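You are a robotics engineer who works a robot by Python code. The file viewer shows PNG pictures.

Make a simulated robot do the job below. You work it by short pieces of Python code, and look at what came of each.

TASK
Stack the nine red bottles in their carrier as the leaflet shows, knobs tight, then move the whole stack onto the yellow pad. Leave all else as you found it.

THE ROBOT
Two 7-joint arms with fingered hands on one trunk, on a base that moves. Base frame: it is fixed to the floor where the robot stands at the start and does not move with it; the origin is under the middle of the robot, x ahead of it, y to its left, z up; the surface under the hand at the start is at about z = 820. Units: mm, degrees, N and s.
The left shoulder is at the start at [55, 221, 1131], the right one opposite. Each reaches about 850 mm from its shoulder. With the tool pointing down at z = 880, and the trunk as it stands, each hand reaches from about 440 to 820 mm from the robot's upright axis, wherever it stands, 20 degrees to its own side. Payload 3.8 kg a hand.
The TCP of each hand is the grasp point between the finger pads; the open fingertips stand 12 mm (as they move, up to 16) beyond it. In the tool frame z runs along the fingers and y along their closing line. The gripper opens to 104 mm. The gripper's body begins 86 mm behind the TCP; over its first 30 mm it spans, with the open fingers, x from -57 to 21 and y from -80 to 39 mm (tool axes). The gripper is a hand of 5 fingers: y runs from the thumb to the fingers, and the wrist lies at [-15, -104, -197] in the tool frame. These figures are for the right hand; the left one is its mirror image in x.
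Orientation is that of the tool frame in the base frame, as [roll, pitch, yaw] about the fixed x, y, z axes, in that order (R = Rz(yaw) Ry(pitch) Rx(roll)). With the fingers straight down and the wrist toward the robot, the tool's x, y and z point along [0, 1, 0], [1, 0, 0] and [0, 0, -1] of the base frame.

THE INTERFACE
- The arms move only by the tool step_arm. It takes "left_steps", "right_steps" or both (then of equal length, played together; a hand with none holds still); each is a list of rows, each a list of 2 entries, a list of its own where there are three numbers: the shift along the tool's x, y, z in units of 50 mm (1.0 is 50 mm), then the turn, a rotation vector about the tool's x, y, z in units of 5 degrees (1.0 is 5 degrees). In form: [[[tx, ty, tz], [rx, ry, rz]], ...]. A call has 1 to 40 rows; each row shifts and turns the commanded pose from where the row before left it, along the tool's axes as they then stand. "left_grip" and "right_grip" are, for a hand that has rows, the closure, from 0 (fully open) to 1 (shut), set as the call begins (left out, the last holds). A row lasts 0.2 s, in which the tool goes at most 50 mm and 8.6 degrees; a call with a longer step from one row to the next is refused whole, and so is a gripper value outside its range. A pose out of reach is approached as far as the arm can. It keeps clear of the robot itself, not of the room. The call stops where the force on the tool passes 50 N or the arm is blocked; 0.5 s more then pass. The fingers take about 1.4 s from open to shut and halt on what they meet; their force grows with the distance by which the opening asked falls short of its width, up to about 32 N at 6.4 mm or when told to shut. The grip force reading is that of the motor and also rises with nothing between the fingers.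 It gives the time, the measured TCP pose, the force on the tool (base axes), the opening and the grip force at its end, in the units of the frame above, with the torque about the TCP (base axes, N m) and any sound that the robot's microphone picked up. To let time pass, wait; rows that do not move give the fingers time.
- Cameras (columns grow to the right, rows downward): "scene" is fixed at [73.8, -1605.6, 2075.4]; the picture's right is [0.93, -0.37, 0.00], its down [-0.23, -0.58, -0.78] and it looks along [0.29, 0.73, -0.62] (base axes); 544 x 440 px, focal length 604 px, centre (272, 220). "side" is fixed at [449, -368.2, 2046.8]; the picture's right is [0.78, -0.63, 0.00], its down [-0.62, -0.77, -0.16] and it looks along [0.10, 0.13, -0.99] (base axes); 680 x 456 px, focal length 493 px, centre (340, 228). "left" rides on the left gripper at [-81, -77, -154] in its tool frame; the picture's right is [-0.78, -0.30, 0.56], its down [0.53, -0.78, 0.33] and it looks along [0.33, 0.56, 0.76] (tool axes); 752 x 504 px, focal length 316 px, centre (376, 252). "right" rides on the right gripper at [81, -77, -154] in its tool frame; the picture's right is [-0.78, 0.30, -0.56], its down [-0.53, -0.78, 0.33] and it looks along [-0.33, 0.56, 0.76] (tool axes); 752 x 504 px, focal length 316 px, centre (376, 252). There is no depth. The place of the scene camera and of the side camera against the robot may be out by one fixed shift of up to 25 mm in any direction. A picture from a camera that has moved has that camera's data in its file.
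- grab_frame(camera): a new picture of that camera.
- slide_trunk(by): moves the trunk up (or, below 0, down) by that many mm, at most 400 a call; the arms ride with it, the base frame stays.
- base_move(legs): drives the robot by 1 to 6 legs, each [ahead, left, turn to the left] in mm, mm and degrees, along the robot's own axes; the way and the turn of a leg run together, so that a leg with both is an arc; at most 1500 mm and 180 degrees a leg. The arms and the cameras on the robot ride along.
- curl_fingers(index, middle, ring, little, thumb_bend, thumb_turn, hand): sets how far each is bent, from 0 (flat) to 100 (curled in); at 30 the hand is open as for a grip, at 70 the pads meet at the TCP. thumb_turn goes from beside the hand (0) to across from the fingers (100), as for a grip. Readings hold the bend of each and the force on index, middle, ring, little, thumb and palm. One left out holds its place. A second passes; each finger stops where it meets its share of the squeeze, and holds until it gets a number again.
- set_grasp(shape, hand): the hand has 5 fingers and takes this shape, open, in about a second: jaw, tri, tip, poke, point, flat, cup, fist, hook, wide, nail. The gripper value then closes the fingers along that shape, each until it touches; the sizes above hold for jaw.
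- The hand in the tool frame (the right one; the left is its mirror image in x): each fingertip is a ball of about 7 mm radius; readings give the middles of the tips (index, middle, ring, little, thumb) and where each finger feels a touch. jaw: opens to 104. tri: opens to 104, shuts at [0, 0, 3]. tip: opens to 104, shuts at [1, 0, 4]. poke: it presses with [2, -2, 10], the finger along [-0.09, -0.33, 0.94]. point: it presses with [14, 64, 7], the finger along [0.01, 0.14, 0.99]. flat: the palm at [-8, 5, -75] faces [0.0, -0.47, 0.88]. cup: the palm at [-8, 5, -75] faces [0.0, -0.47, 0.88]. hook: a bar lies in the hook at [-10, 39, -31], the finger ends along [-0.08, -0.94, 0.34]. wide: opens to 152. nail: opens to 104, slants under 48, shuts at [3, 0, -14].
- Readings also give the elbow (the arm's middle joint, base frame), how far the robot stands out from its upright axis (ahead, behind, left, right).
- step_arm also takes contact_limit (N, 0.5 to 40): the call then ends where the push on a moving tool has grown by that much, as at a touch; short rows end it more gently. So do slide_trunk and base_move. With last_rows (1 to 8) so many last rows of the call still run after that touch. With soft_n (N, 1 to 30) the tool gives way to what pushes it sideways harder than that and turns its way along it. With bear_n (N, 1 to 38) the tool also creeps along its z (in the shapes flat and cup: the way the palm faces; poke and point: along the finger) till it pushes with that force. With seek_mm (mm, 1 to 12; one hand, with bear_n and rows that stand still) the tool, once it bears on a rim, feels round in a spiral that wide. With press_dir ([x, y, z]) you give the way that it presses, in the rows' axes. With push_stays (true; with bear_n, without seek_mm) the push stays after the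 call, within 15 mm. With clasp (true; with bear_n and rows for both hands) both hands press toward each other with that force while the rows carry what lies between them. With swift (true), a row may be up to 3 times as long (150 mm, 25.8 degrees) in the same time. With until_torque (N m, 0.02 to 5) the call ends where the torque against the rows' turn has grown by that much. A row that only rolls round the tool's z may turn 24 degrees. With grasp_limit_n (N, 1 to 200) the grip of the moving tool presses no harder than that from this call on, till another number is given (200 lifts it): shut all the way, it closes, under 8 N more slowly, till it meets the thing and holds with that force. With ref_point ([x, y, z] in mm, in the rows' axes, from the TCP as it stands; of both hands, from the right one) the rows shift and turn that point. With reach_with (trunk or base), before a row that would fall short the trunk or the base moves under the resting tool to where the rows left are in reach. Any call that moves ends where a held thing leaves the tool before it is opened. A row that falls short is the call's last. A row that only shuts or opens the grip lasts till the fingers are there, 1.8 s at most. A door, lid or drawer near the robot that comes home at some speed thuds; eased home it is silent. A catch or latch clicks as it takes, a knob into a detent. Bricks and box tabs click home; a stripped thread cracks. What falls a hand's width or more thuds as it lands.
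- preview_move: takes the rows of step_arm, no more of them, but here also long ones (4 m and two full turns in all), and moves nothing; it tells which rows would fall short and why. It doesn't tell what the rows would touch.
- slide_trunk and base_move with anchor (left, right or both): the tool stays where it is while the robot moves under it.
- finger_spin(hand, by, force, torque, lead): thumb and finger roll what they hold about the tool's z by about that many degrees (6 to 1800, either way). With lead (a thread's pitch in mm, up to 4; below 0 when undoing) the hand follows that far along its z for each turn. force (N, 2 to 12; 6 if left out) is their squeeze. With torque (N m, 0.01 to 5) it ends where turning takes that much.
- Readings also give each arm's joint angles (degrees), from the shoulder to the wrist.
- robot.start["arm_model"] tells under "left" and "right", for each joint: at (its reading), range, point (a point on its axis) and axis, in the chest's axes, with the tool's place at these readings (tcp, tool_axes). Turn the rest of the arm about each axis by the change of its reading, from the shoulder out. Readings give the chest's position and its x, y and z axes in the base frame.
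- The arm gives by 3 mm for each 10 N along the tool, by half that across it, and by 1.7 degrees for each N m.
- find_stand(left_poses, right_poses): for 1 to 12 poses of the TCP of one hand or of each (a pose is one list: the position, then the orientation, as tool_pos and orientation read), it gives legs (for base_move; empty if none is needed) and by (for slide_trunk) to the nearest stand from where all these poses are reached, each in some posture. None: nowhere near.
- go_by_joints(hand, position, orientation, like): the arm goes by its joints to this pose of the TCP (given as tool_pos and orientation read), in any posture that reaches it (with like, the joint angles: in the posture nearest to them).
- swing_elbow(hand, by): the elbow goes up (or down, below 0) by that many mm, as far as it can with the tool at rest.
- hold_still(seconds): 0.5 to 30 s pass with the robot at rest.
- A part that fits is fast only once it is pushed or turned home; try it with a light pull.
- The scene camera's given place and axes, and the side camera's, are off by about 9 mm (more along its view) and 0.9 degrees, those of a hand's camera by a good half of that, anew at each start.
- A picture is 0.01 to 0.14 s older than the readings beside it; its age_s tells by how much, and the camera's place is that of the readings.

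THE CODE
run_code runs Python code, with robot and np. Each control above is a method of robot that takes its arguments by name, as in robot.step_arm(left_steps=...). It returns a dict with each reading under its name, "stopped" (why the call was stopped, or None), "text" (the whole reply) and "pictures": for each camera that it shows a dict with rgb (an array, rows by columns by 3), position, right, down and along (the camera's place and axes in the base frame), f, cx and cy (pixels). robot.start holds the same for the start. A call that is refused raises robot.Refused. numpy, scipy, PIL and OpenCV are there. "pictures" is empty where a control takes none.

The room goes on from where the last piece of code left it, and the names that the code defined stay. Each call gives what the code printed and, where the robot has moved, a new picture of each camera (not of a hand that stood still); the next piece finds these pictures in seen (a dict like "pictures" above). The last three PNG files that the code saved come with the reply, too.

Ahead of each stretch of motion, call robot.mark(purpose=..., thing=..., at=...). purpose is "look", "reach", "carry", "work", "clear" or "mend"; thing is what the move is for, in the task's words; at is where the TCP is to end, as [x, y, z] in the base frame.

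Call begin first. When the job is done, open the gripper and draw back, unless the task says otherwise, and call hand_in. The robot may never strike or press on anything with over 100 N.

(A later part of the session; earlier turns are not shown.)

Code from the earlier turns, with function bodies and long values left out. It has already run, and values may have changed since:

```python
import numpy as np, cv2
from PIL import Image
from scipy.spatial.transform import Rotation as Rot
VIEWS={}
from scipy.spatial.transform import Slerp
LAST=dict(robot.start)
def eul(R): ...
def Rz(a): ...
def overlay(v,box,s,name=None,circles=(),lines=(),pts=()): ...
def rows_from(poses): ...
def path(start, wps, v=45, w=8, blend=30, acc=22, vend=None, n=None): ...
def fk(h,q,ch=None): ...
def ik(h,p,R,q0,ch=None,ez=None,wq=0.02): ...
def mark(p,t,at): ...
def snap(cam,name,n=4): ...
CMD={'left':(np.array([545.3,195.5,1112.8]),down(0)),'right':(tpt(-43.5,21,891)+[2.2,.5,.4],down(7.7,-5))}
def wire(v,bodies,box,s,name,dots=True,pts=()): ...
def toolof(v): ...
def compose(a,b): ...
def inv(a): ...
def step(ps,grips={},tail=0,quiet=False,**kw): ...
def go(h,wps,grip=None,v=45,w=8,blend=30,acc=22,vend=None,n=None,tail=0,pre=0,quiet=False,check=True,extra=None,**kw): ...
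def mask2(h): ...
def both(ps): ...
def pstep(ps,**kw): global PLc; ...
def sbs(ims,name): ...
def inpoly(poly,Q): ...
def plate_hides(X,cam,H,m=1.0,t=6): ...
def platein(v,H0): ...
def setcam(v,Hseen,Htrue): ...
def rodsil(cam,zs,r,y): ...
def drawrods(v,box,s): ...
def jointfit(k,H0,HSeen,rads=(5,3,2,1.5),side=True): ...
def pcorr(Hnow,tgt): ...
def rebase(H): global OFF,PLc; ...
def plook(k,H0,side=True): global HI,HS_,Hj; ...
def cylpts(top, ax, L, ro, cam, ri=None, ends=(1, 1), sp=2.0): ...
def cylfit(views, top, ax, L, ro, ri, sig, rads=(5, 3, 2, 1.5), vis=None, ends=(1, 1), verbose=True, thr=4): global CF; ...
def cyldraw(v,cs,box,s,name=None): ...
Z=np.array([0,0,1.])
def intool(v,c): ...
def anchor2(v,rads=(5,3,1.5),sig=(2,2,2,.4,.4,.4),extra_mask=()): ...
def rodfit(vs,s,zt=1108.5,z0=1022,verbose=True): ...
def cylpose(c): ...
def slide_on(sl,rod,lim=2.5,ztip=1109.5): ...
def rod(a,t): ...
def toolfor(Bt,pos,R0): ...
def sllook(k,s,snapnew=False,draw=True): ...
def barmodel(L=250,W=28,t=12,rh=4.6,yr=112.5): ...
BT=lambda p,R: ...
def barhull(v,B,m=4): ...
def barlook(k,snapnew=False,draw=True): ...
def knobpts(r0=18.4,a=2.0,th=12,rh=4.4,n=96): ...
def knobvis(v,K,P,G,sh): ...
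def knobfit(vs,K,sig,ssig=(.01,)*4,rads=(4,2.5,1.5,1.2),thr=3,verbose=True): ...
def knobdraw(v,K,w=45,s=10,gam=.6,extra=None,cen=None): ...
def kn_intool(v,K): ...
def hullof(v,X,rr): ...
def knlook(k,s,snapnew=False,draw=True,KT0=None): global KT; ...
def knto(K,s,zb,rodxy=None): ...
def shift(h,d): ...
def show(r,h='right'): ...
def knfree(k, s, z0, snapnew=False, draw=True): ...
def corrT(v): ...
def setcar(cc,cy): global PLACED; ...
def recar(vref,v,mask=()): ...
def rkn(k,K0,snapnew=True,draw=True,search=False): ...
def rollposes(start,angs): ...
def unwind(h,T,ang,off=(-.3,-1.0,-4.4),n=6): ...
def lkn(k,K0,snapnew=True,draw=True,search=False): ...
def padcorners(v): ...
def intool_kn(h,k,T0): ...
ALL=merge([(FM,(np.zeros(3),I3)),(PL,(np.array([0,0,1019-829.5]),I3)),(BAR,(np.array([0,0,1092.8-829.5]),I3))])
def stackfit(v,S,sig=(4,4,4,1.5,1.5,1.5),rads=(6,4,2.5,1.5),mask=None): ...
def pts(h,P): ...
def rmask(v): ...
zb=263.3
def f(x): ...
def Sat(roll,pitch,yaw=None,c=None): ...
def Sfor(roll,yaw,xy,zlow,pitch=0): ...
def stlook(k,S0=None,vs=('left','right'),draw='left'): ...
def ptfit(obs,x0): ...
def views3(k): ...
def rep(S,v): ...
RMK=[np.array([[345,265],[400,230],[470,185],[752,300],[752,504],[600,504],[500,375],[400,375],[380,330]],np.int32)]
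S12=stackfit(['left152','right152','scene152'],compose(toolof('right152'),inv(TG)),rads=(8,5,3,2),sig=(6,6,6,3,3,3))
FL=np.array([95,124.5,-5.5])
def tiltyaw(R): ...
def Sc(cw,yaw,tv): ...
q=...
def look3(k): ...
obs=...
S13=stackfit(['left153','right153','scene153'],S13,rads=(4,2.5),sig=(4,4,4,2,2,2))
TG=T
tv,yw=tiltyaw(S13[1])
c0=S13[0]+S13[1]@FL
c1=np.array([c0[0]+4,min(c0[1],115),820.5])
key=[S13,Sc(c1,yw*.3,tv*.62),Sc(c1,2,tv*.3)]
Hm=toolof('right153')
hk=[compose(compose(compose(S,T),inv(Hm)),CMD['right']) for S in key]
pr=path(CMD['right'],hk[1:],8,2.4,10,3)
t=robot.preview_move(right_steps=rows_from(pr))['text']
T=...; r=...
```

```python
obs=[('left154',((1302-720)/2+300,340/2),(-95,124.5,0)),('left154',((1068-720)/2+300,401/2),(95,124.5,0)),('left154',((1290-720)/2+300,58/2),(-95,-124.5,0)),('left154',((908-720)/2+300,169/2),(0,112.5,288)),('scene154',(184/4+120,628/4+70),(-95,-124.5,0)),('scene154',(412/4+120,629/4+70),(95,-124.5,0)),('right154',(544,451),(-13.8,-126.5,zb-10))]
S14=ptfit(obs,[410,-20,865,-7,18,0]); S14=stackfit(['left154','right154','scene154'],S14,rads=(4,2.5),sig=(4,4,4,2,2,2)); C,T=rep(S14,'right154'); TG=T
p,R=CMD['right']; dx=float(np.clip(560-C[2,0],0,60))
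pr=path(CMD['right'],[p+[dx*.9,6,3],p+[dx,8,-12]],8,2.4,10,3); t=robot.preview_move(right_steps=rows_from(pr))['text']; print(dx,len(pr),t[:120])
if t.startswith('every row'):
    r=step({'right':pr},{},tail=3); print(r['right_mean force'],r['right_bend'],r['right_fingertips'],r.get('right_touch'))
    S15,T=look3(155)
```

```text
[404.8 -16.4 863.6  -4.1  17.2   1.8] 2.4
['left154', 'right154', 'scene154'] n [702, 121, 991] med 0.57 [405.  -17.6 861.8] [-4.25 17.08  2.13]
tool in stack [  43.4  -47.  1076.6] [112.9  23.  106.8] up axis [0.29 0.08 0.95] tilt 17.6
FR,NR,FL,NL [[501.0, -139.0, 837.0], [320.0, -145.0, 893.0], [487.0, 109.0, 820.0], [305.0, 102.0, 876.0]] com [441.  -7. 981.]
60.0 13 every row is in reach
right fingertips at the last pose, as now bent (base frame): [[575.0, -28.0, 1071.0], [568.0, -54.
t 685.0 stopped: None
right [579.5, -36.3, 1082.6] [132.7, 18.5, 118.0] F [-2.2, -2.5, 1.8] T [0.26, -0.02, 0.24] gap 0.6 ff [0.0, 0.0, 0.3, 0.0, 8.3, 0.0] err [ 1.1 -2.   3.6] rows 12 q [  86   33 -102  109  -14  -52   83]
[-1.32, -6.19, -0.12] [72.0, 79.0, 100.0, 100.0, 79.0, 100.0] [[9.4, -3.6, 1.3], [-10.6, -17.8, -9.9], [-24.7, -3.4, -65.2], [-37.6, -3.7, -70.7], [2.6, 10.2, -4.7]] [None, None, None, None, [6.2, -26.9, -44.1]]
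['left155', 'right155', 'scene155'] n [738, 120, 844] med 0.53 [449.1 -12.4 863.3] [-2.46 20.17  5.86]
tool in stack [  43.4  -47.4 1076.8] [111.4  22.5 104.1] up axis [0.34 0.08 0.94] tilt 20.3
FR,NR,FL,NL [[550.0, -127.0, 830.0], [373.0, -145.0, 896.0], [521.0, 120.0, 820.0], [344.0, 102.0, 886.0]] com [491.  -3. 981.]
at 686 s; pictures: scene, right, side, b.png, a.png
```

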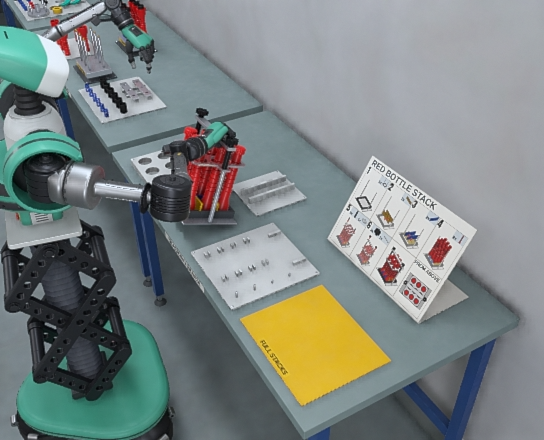

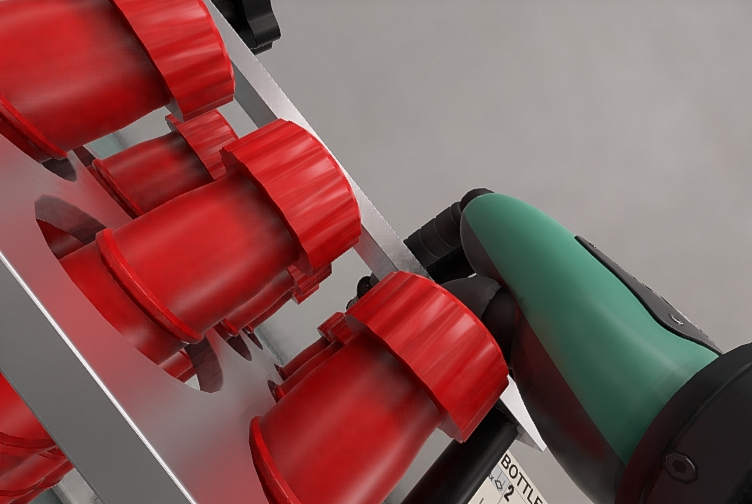

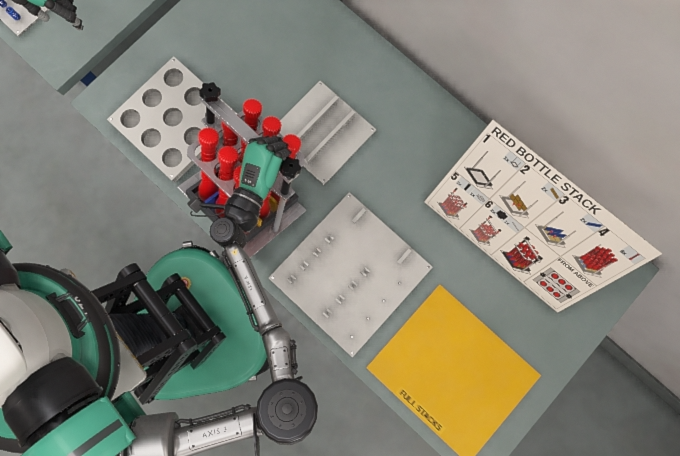

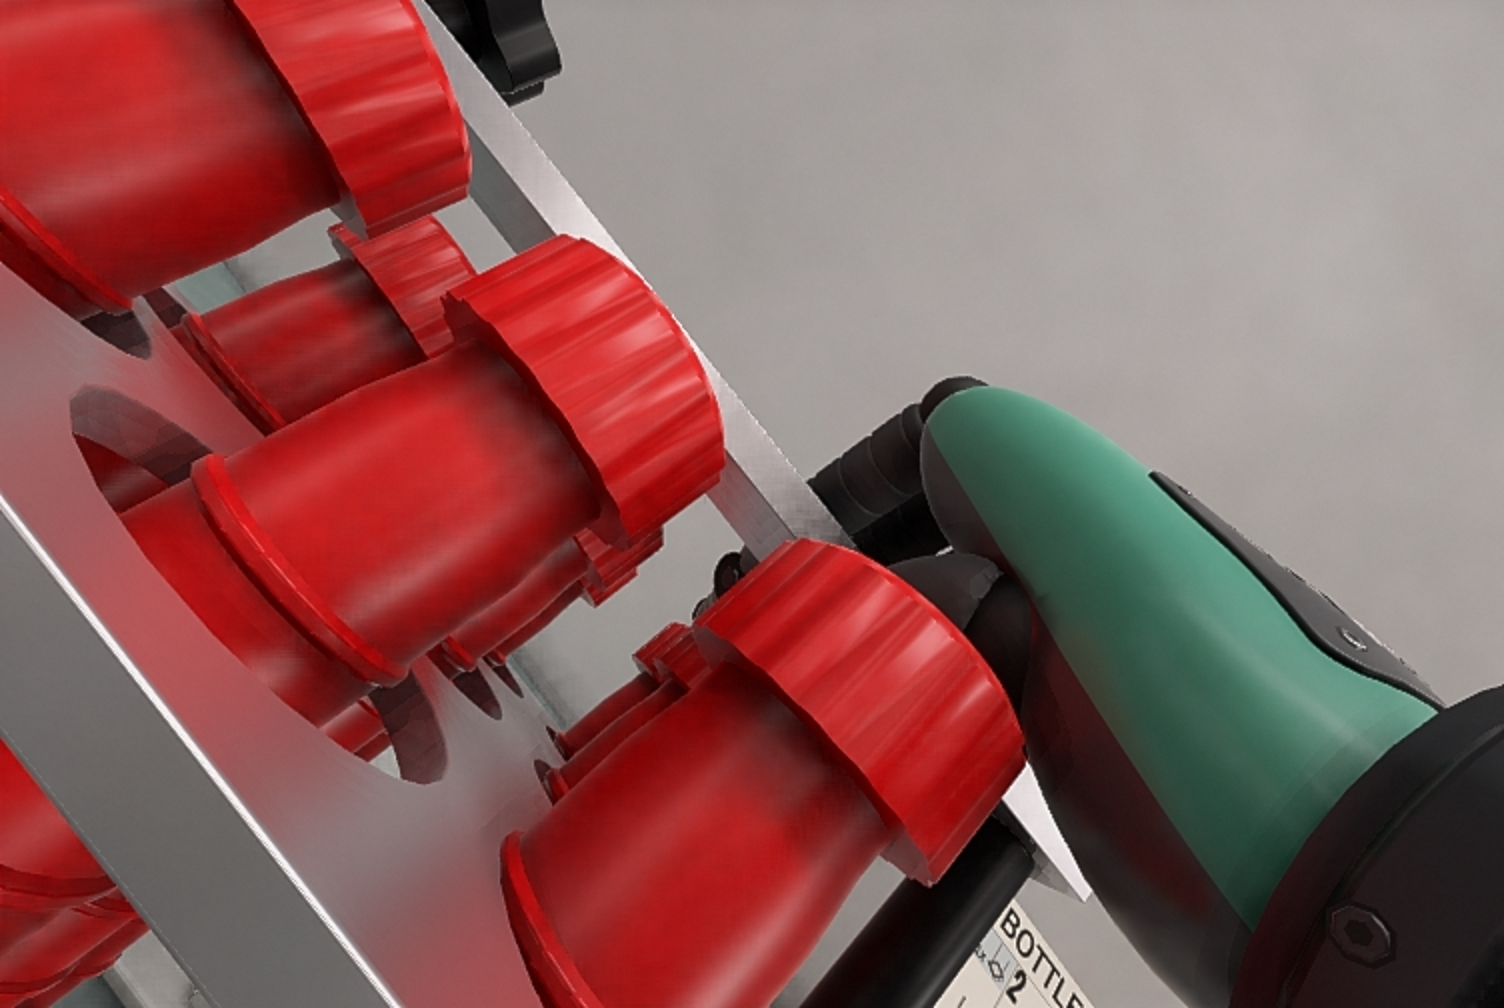

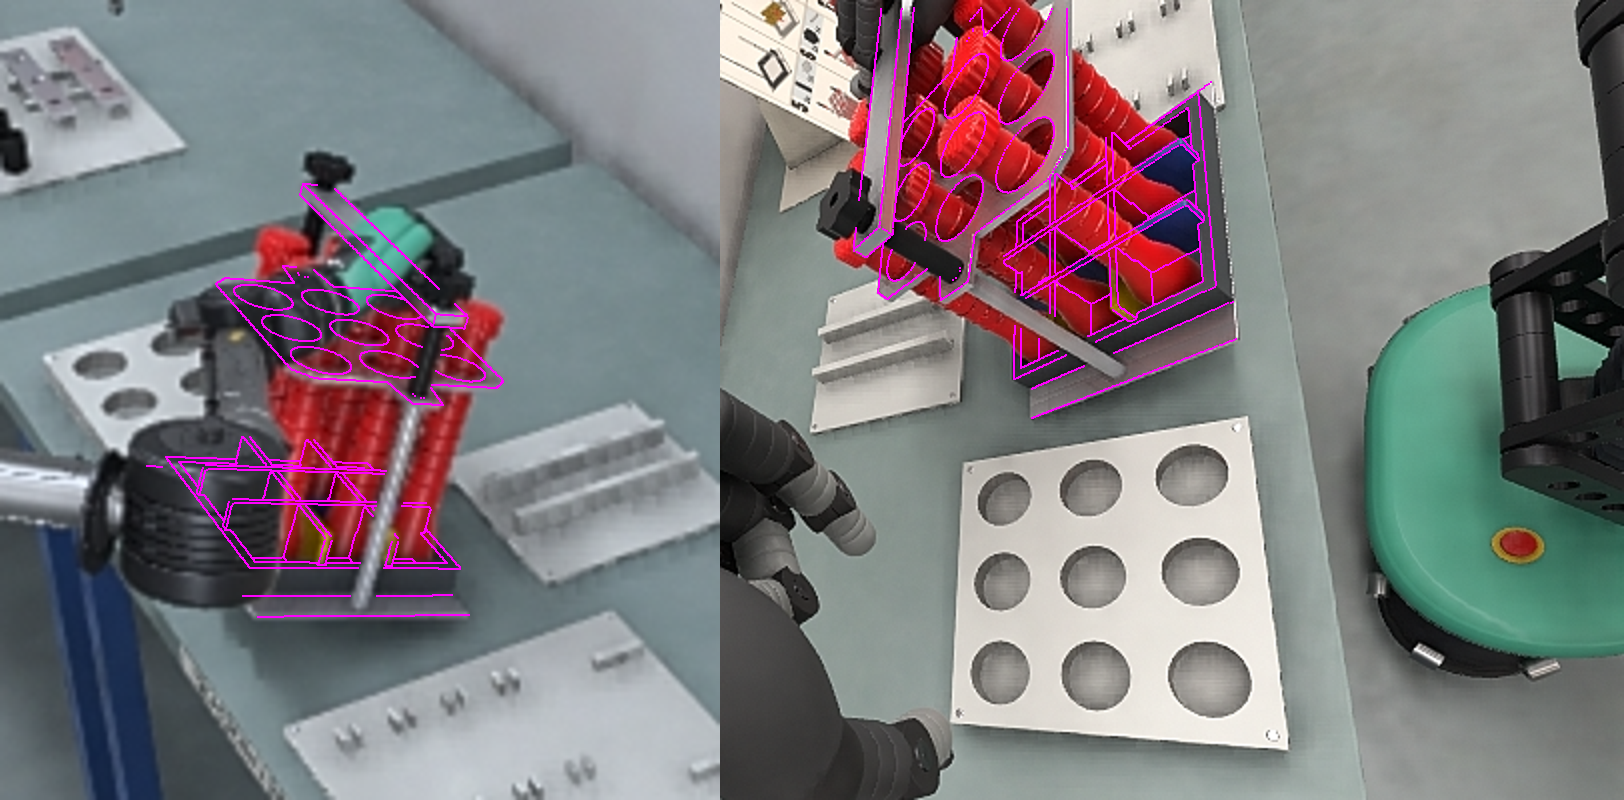

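```python
S16,T16=look3(156)
snap('side','side156',1)
Image.fromarray(VIEWS['side156']['rgb']).resize((1360,912),Image.BICUBIC).save('c.png')
print(LAST['right_tips'] if 'right_tips' in LAST else [k for k in LAST if k.startswith('right')])
```

```text
['left156', 'right156', 'scene156'] n [730, 102, 824] med 0.44 [456.9 -11.5 859.8] [-2.21 17.99  6.11]
tool in stack [  44.3  -47.6 1075.3] [113.8  22.1 104.9] up axis [0.3  0.07 0.95] tilt 18.1
FR,NR,FL,NL [[560.0, -126.0, 830.0], [380.0, -145.0, 889.0], [530.0, 121.0, 821.0], [351.0, 102.0, 879.0]] com [495.  -3. 979.]
['right_tool_pos', 'right_orientation', 'right_ft_force', 'right_torque', 'right_finger_gap', 'right_finger_force', 'right_shape', 'right_bend', 'right_finger forces', 'right_fingertips', 'right_joint angles', 'right_elbow', "right joints allow a turn about the tool's z of", 'right_mean force', 'right_touch', 'right hand out of reach, approached as far as the arm can']
at 691 s; pictures: b.png, a.png, c.png
```

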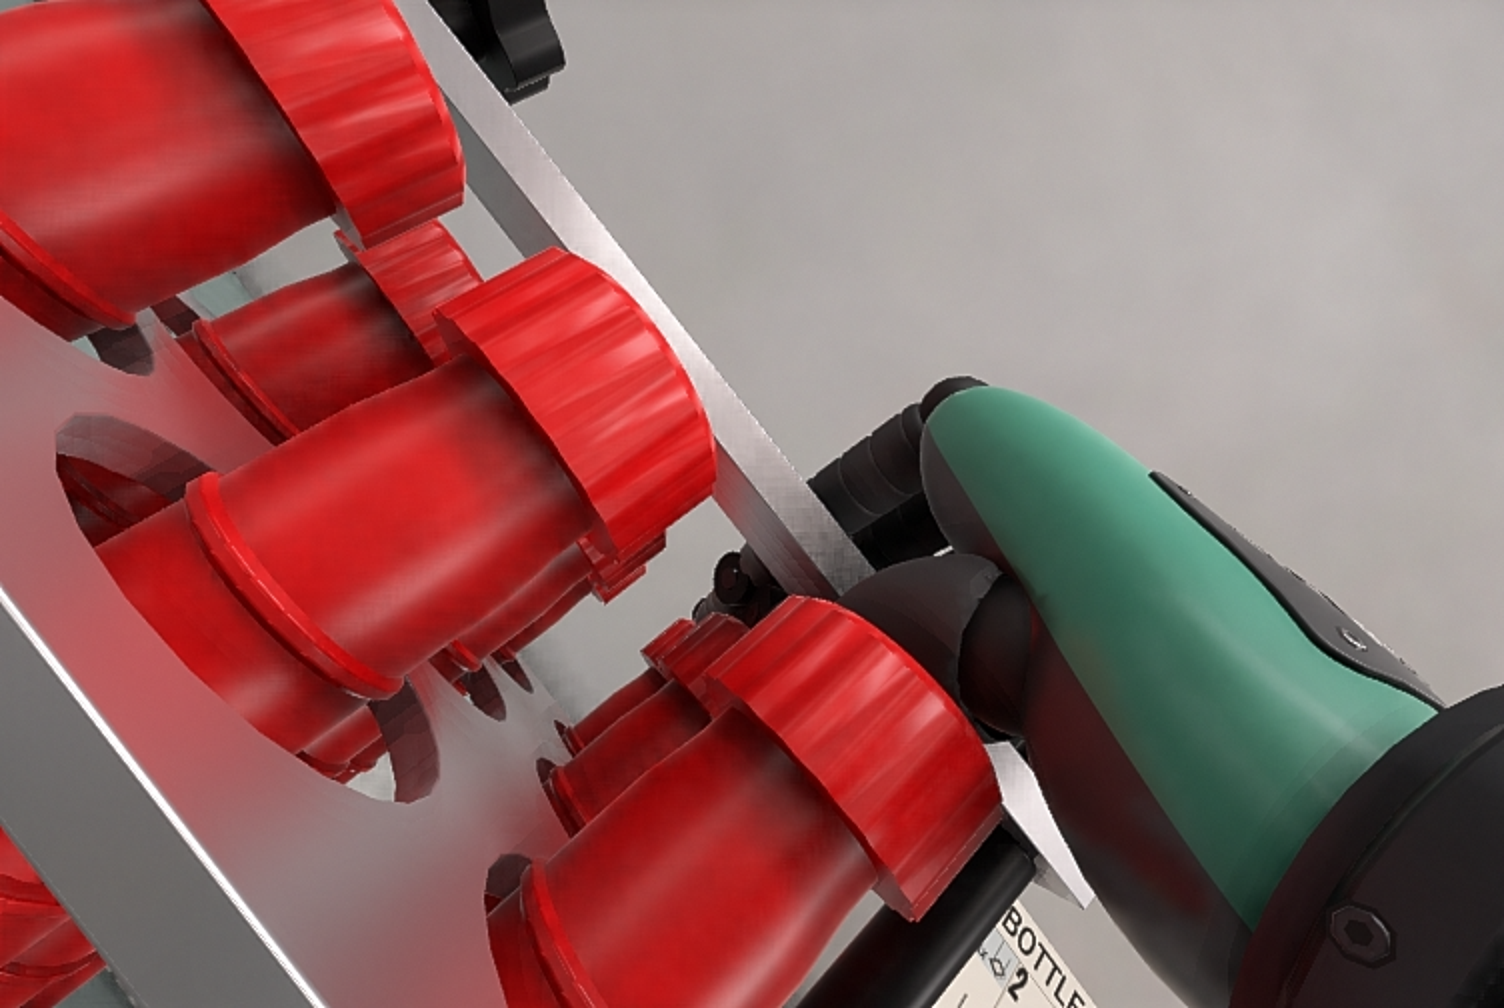

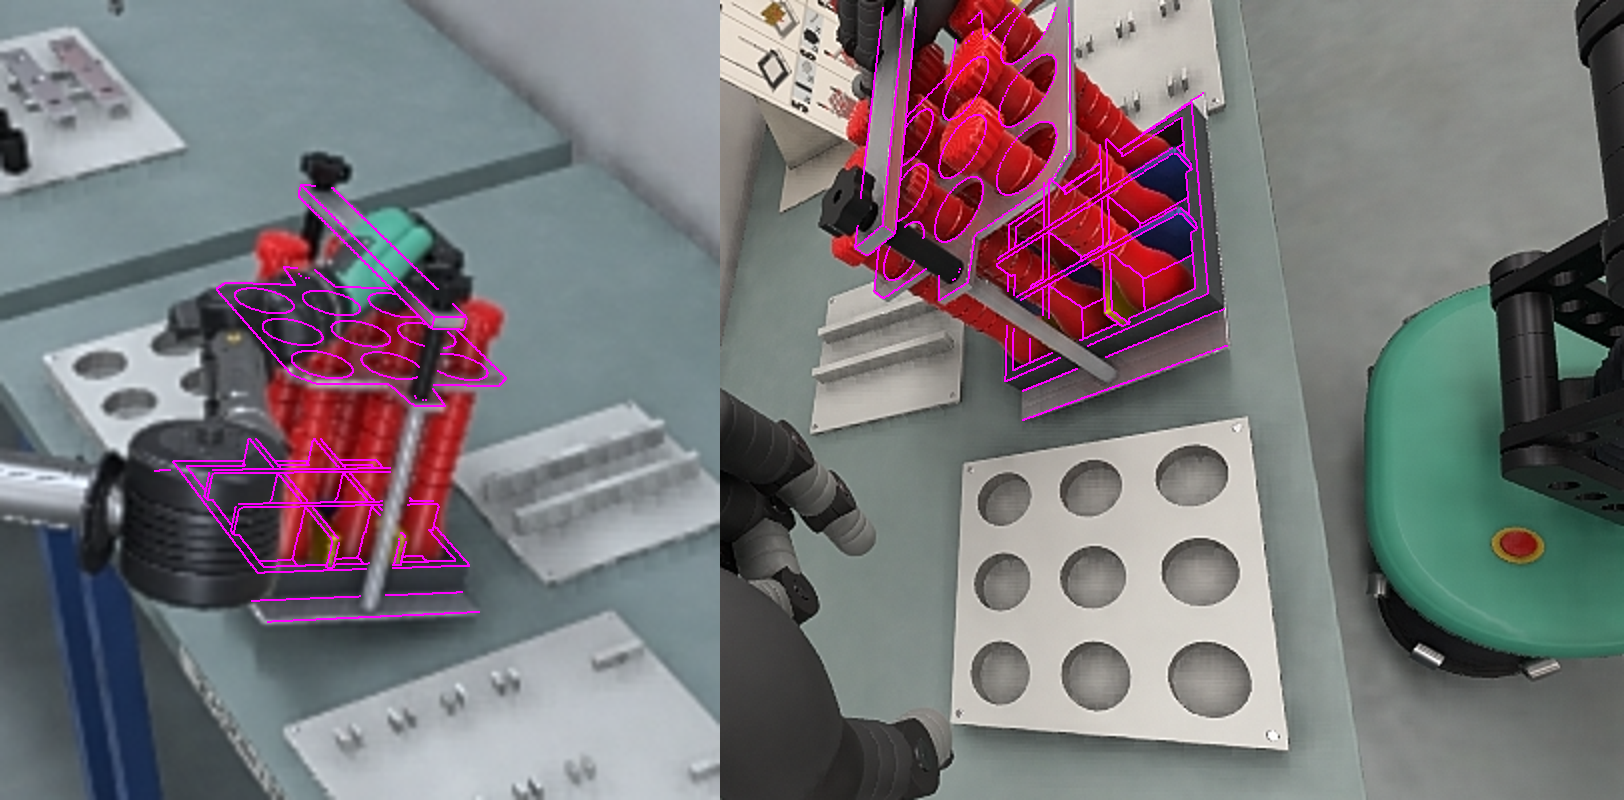

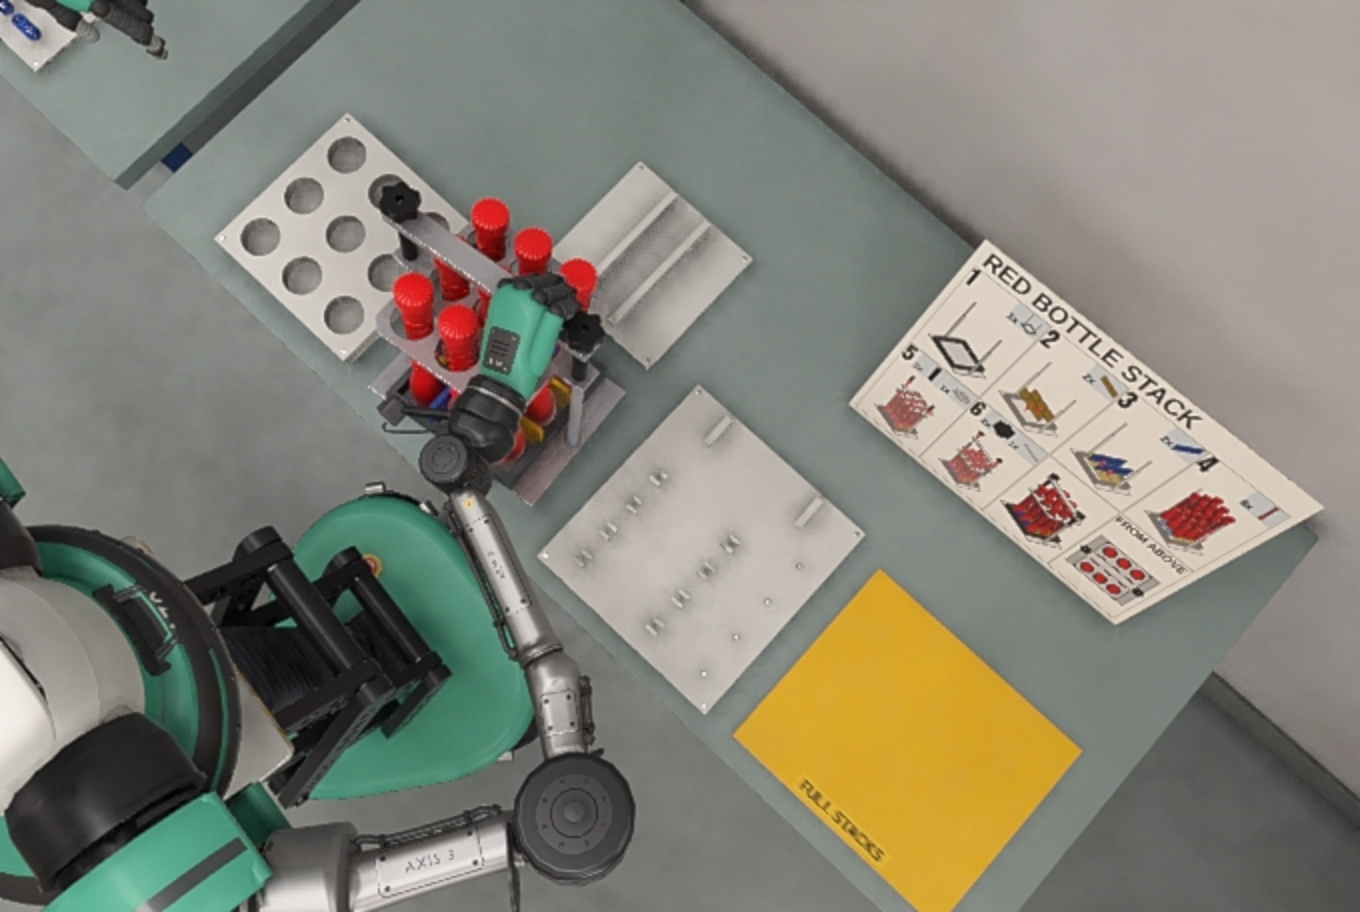

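```python
def arcpts(S,us,pt=(0,-48,258),yawf=None):
    FLc=S[0]+S[1]@[95,124.5,-5.5]; yaw=eul(S[1])[2] if yawf is None else yawf
    d=S[1]@[0,1,0]; yaw=np.degrees(np.arctan2(-d[0],d[1]))
    sl=Slerp([0,1],Rot.from_matrix([S[1],Rz(yaw)]))
    return [FLc+sl(u).as_matrix()@(np.array(pt)-[95,124.5,-5.5]) for u in us],yaw
P,yw=arcpts(S16,[0,.25,.5,.75,1]); print(np.round(P,1),yw)
print(LAST['right_bend'],LAST['right_finger forces'],LAST['right_torque'])
p0,R0=CMD['right']
mark('mend','the whole stack: stand it upright again',p0+P[4]-P[0])
wps=[(p0+P[i]-P[0],R0) for i in (1,2)]
r=go('right',wps,v=6,acc=3,check=False,contact_limit=14)
print(r['right_bend'])
S17,T17=look3(157)
```

```text
[[ 540.7  -40.7 1106.8]
 [ 519.   -46.  1103.7]
 [ 497.7  -51.1 1098.9]
 [ 476.8  -56.2 1092.4]
 [ 456.4  -61.2 1084.2]] 6.797474886026849
[72.0, 79.0, 100.0, 100.0, 79.0, 100.0] [0.0, 0.0, 0.3, 0.0, 8.3, 0.0] [0.26, -0.02, 0.24]
t 694.1 stopped: None
right [536.7, -46.9, 1067.5] [133.2, 22.4, 117.1] F [-2.2, -1.5, -12.6] T [-2.54, -1.82, -0.17] gap 0.7 ff [0.0, 0.0, 0.0, 0.0, 0.1, 0.0] err [ 1.4 -2.1 -3.6] rows 10 q [  86   36 -105  118  -16  -60   80]
[73.0, 79.0, 100.0, 100.0, 75.0, 100.0]
['left157', 'right157', 'scene157'] n [611, 59, 861] med 0.85 [408.  -27.6 846.5] [-6.45 21.02 -0.18]
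tool in stack [  41.8  -48.3 1078.9] [109.3  24.5 106.4] up axis [0.36 0.11 0.93] tilt 21.9
FR,NR,FL,NL [[499.0, -152.0, 820.0], [322.0, -152.0, 889.0], [490.0, 95.0, 794.0], [313.0, 96.0, 862.0]] com [453. -14. 962.]
at 695 s; pictures: scene, right, side, b.png, a.png
```

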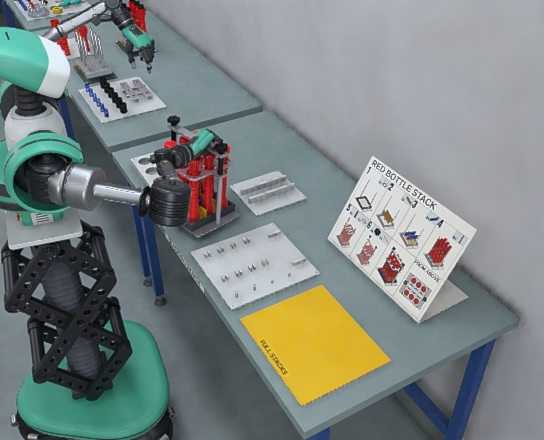

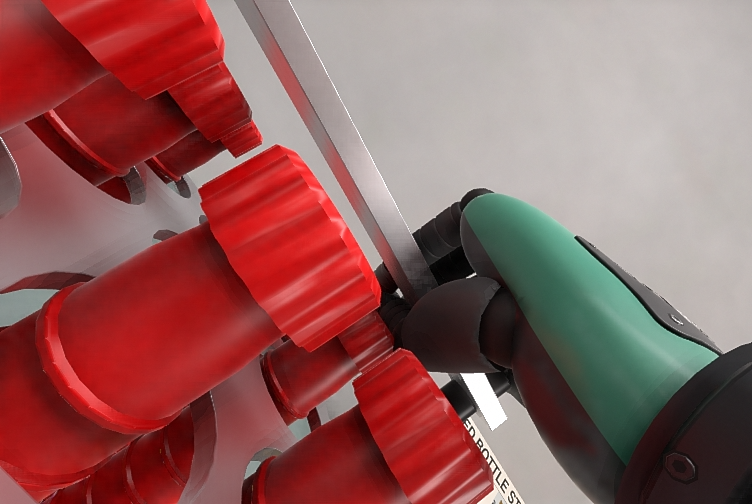

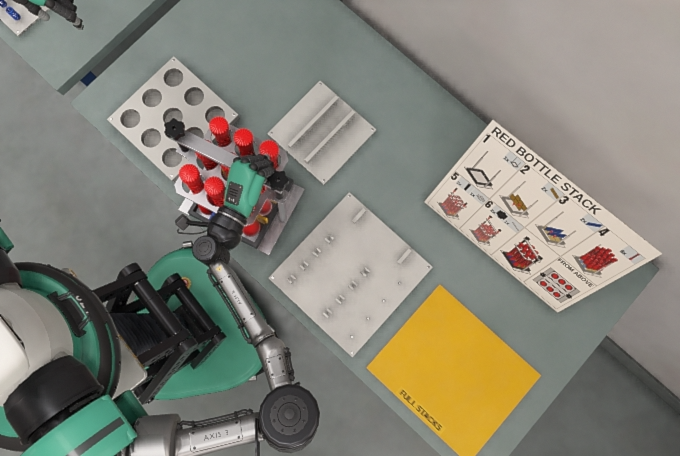

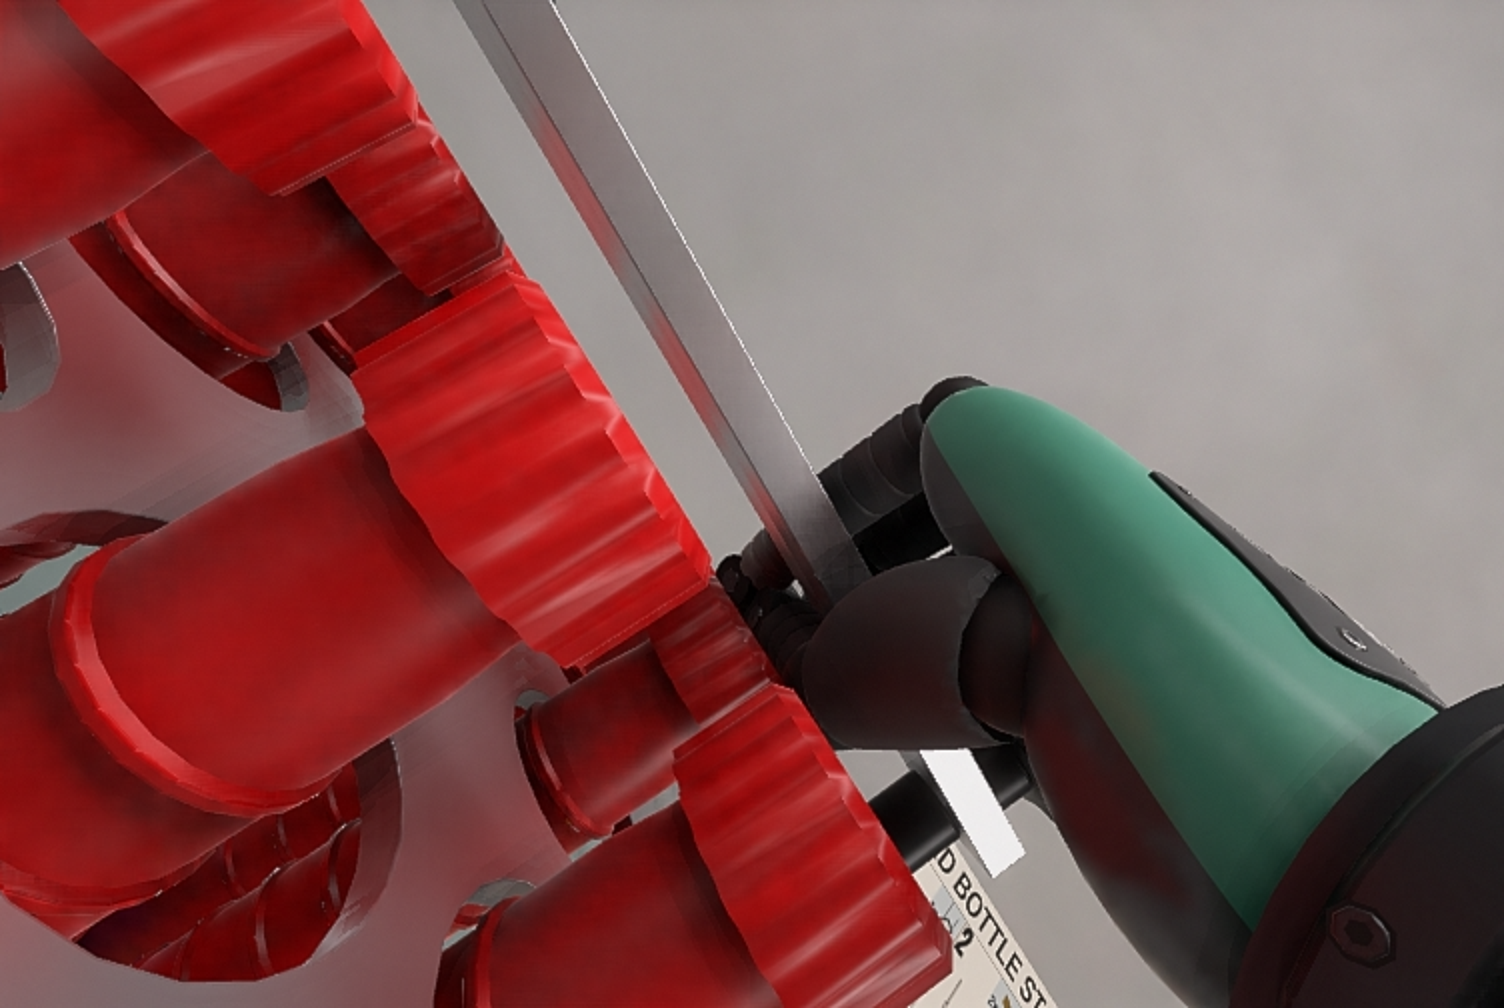

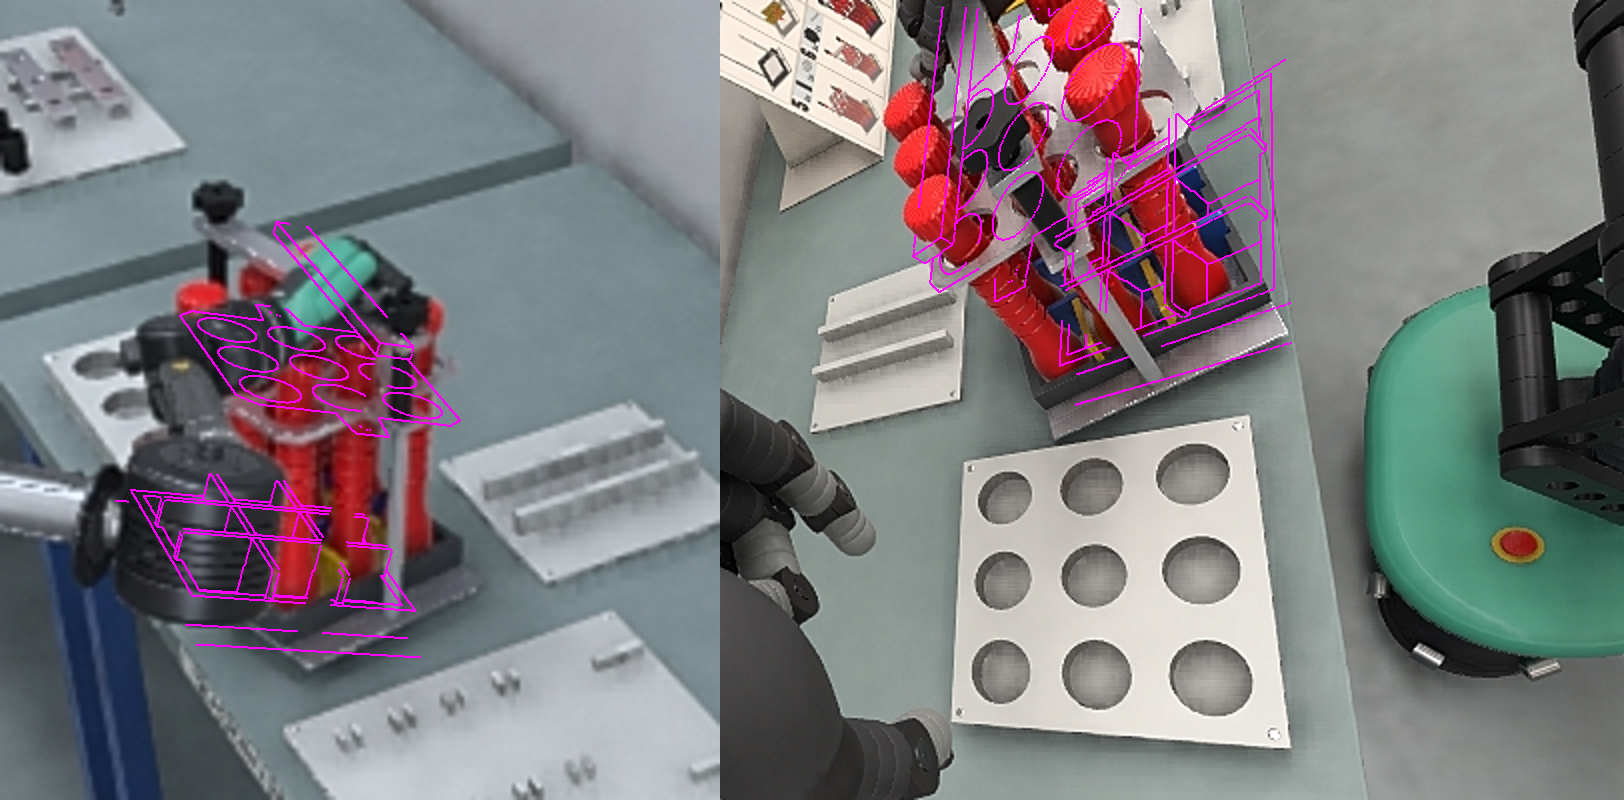

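```python
im=sbs([overlay('left157',(380,0,700,260),4),overlay('side156',(150,60,340,280),3)],'a.png')
overlay('scene157',(130,90,270,260),7).save('b.png')
```

```text
at 695 s; pictures: a.png, b.png
```

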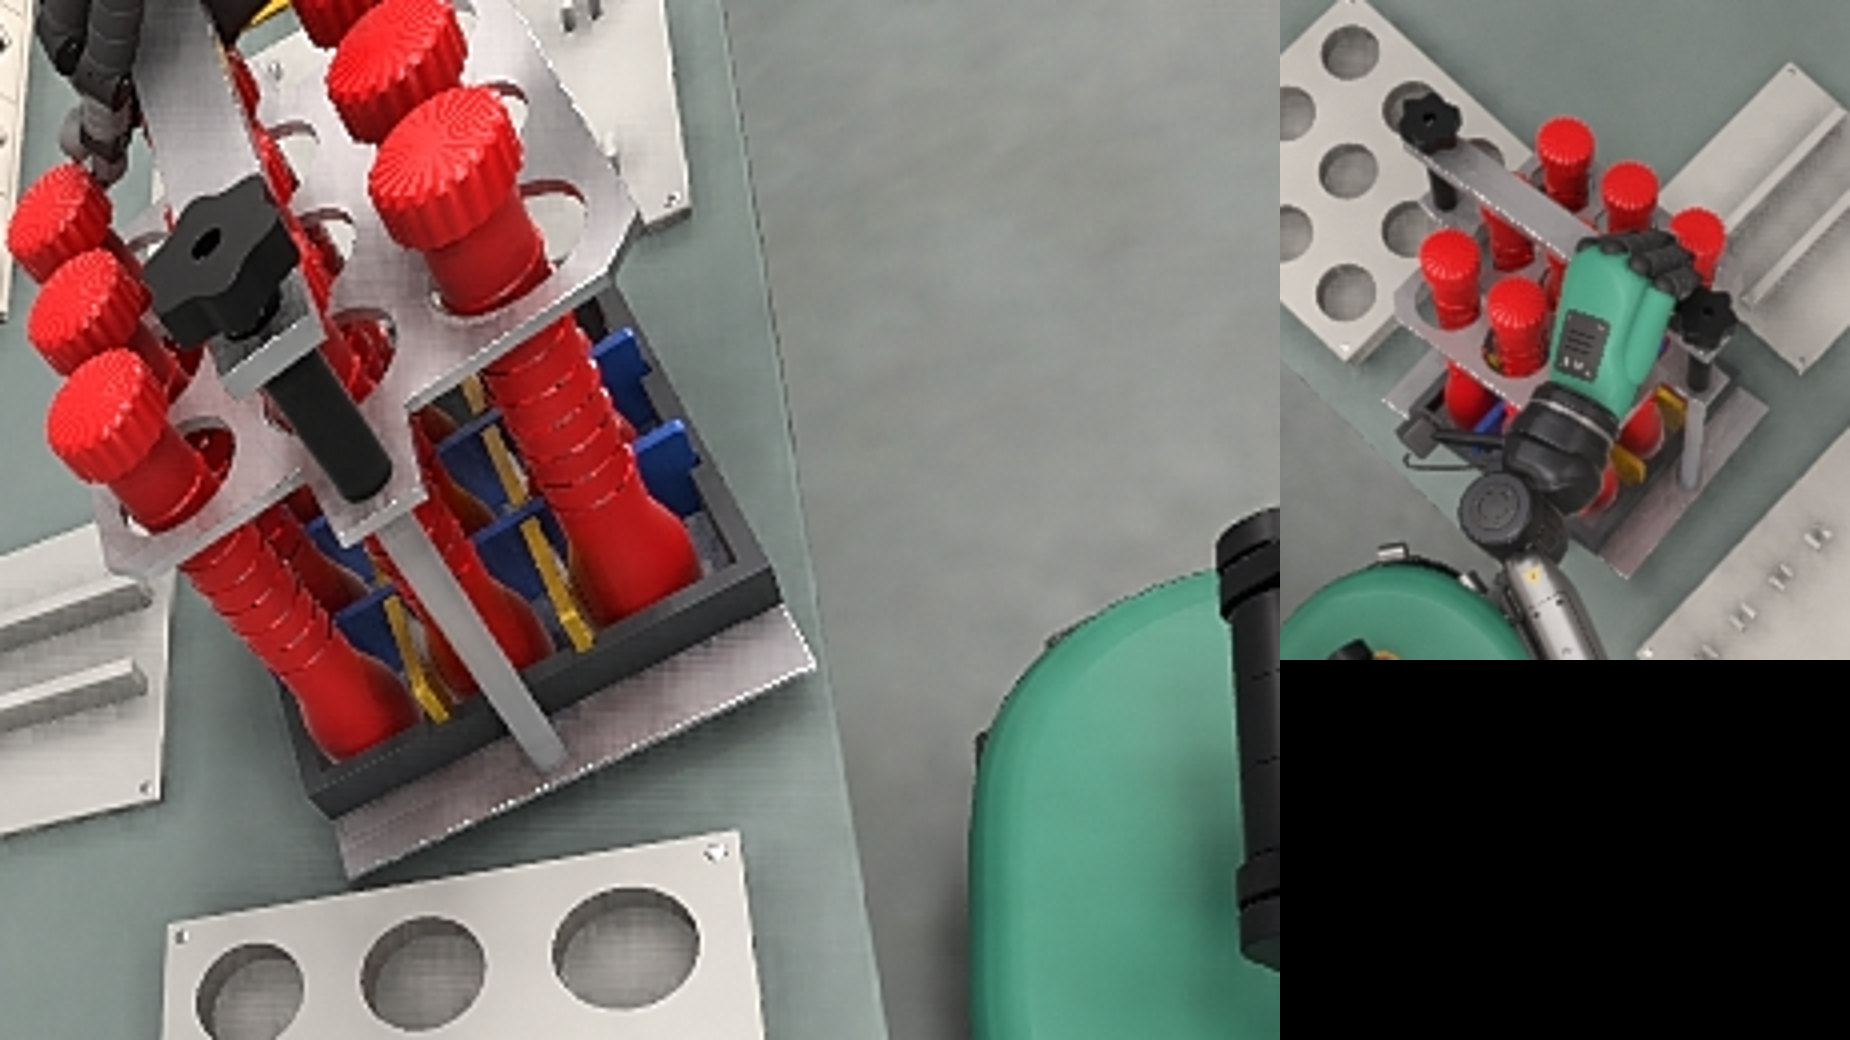

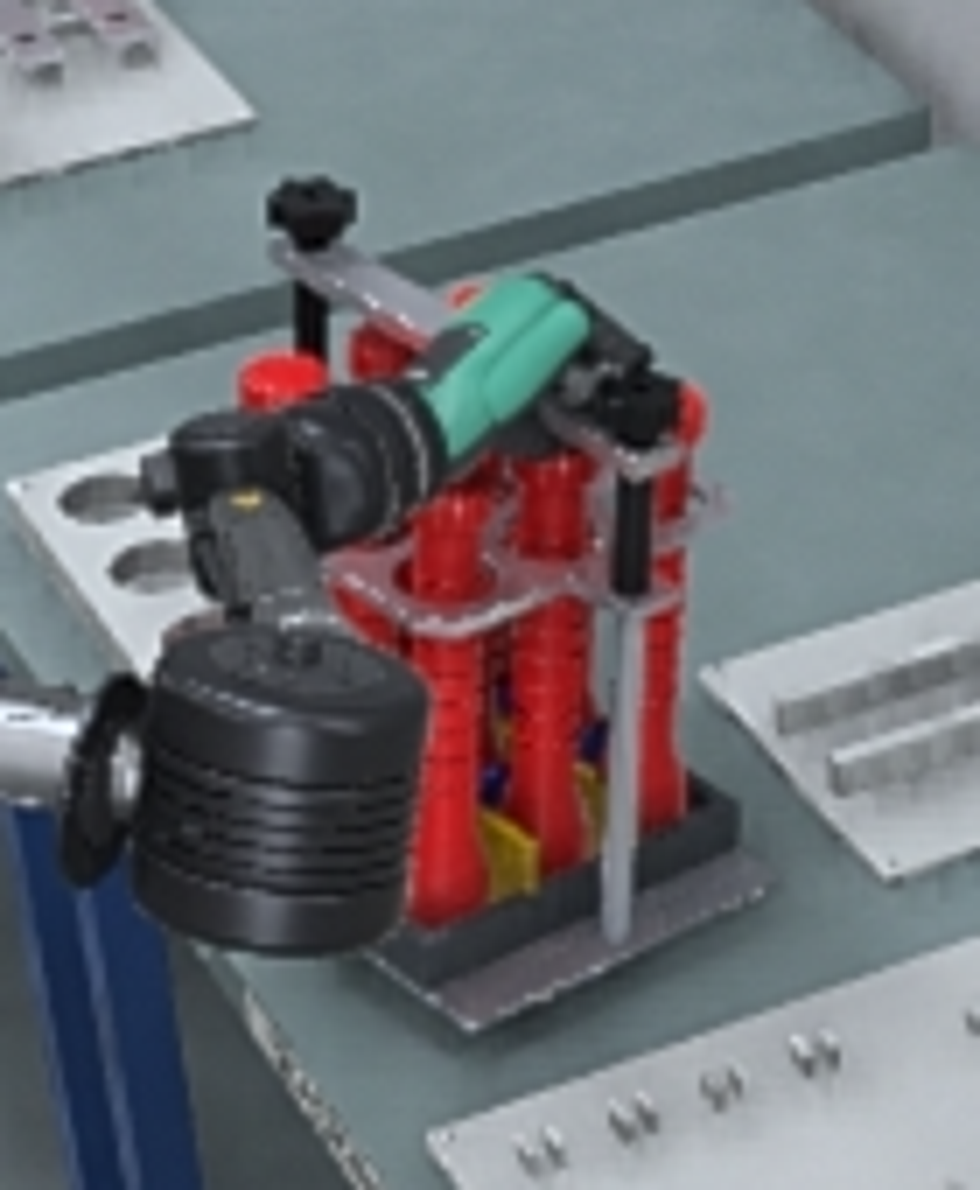

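```python
obs=[('left157',(467.5,219.3),(95,124.5,0)),('left157',(583.5,166.3),(-95,124.5,0)),('left157',(431.8,60.3),(0,112.5,288)),
('scene157',(197.4,236.4),(-95,-124.5,0)),('scene157',(240.7,216.4),(95,-124.5,0)),('scene157',(174.6,117.9),(0,112.5,288)),('scene157',(221,145),(0,-112.5,288))]
S=ptfit(obs,[440,-10,830,0,0,15])
S17=stackfit(['left157','right157','scene157'],S,rads=(6,4,3,2)); C,T17=rep(S17,'right157')
sbs([wire('scene157',[(ALL,S17)],(120,70,300,270),4,'a.png'),wire('left157',[(ALL,S17)],(300,0,752,400),2,'a.png')],'a.png')
wire('right157',[(ALL,S17)],(0,0,752,504),2,'b.png');
```

```text
[451.1  -2.8 841.9   1.1   5.5  21.6] 1.5
['left157', 'right157', 'scene157'] n [908, 51, 862] med 0.47 [451.3  -2.2 841.7] [ 1.08  5.44 21.68]
tool in stack [  41.7  -70.  1062.1] [127.4  24.1  93.1] up axis [0.1  0.02 1.  ] tilt 5.6
FR,NR,FL,NL [[584.0, -83.0, 825.0], [409.0, -153.0, 843.0], [493.0, 148.0, 830.0], [317.0, 78.0, 848.0]] com [463.  -0. 966.]
at 695 s; pictures: a.png, b.png
```

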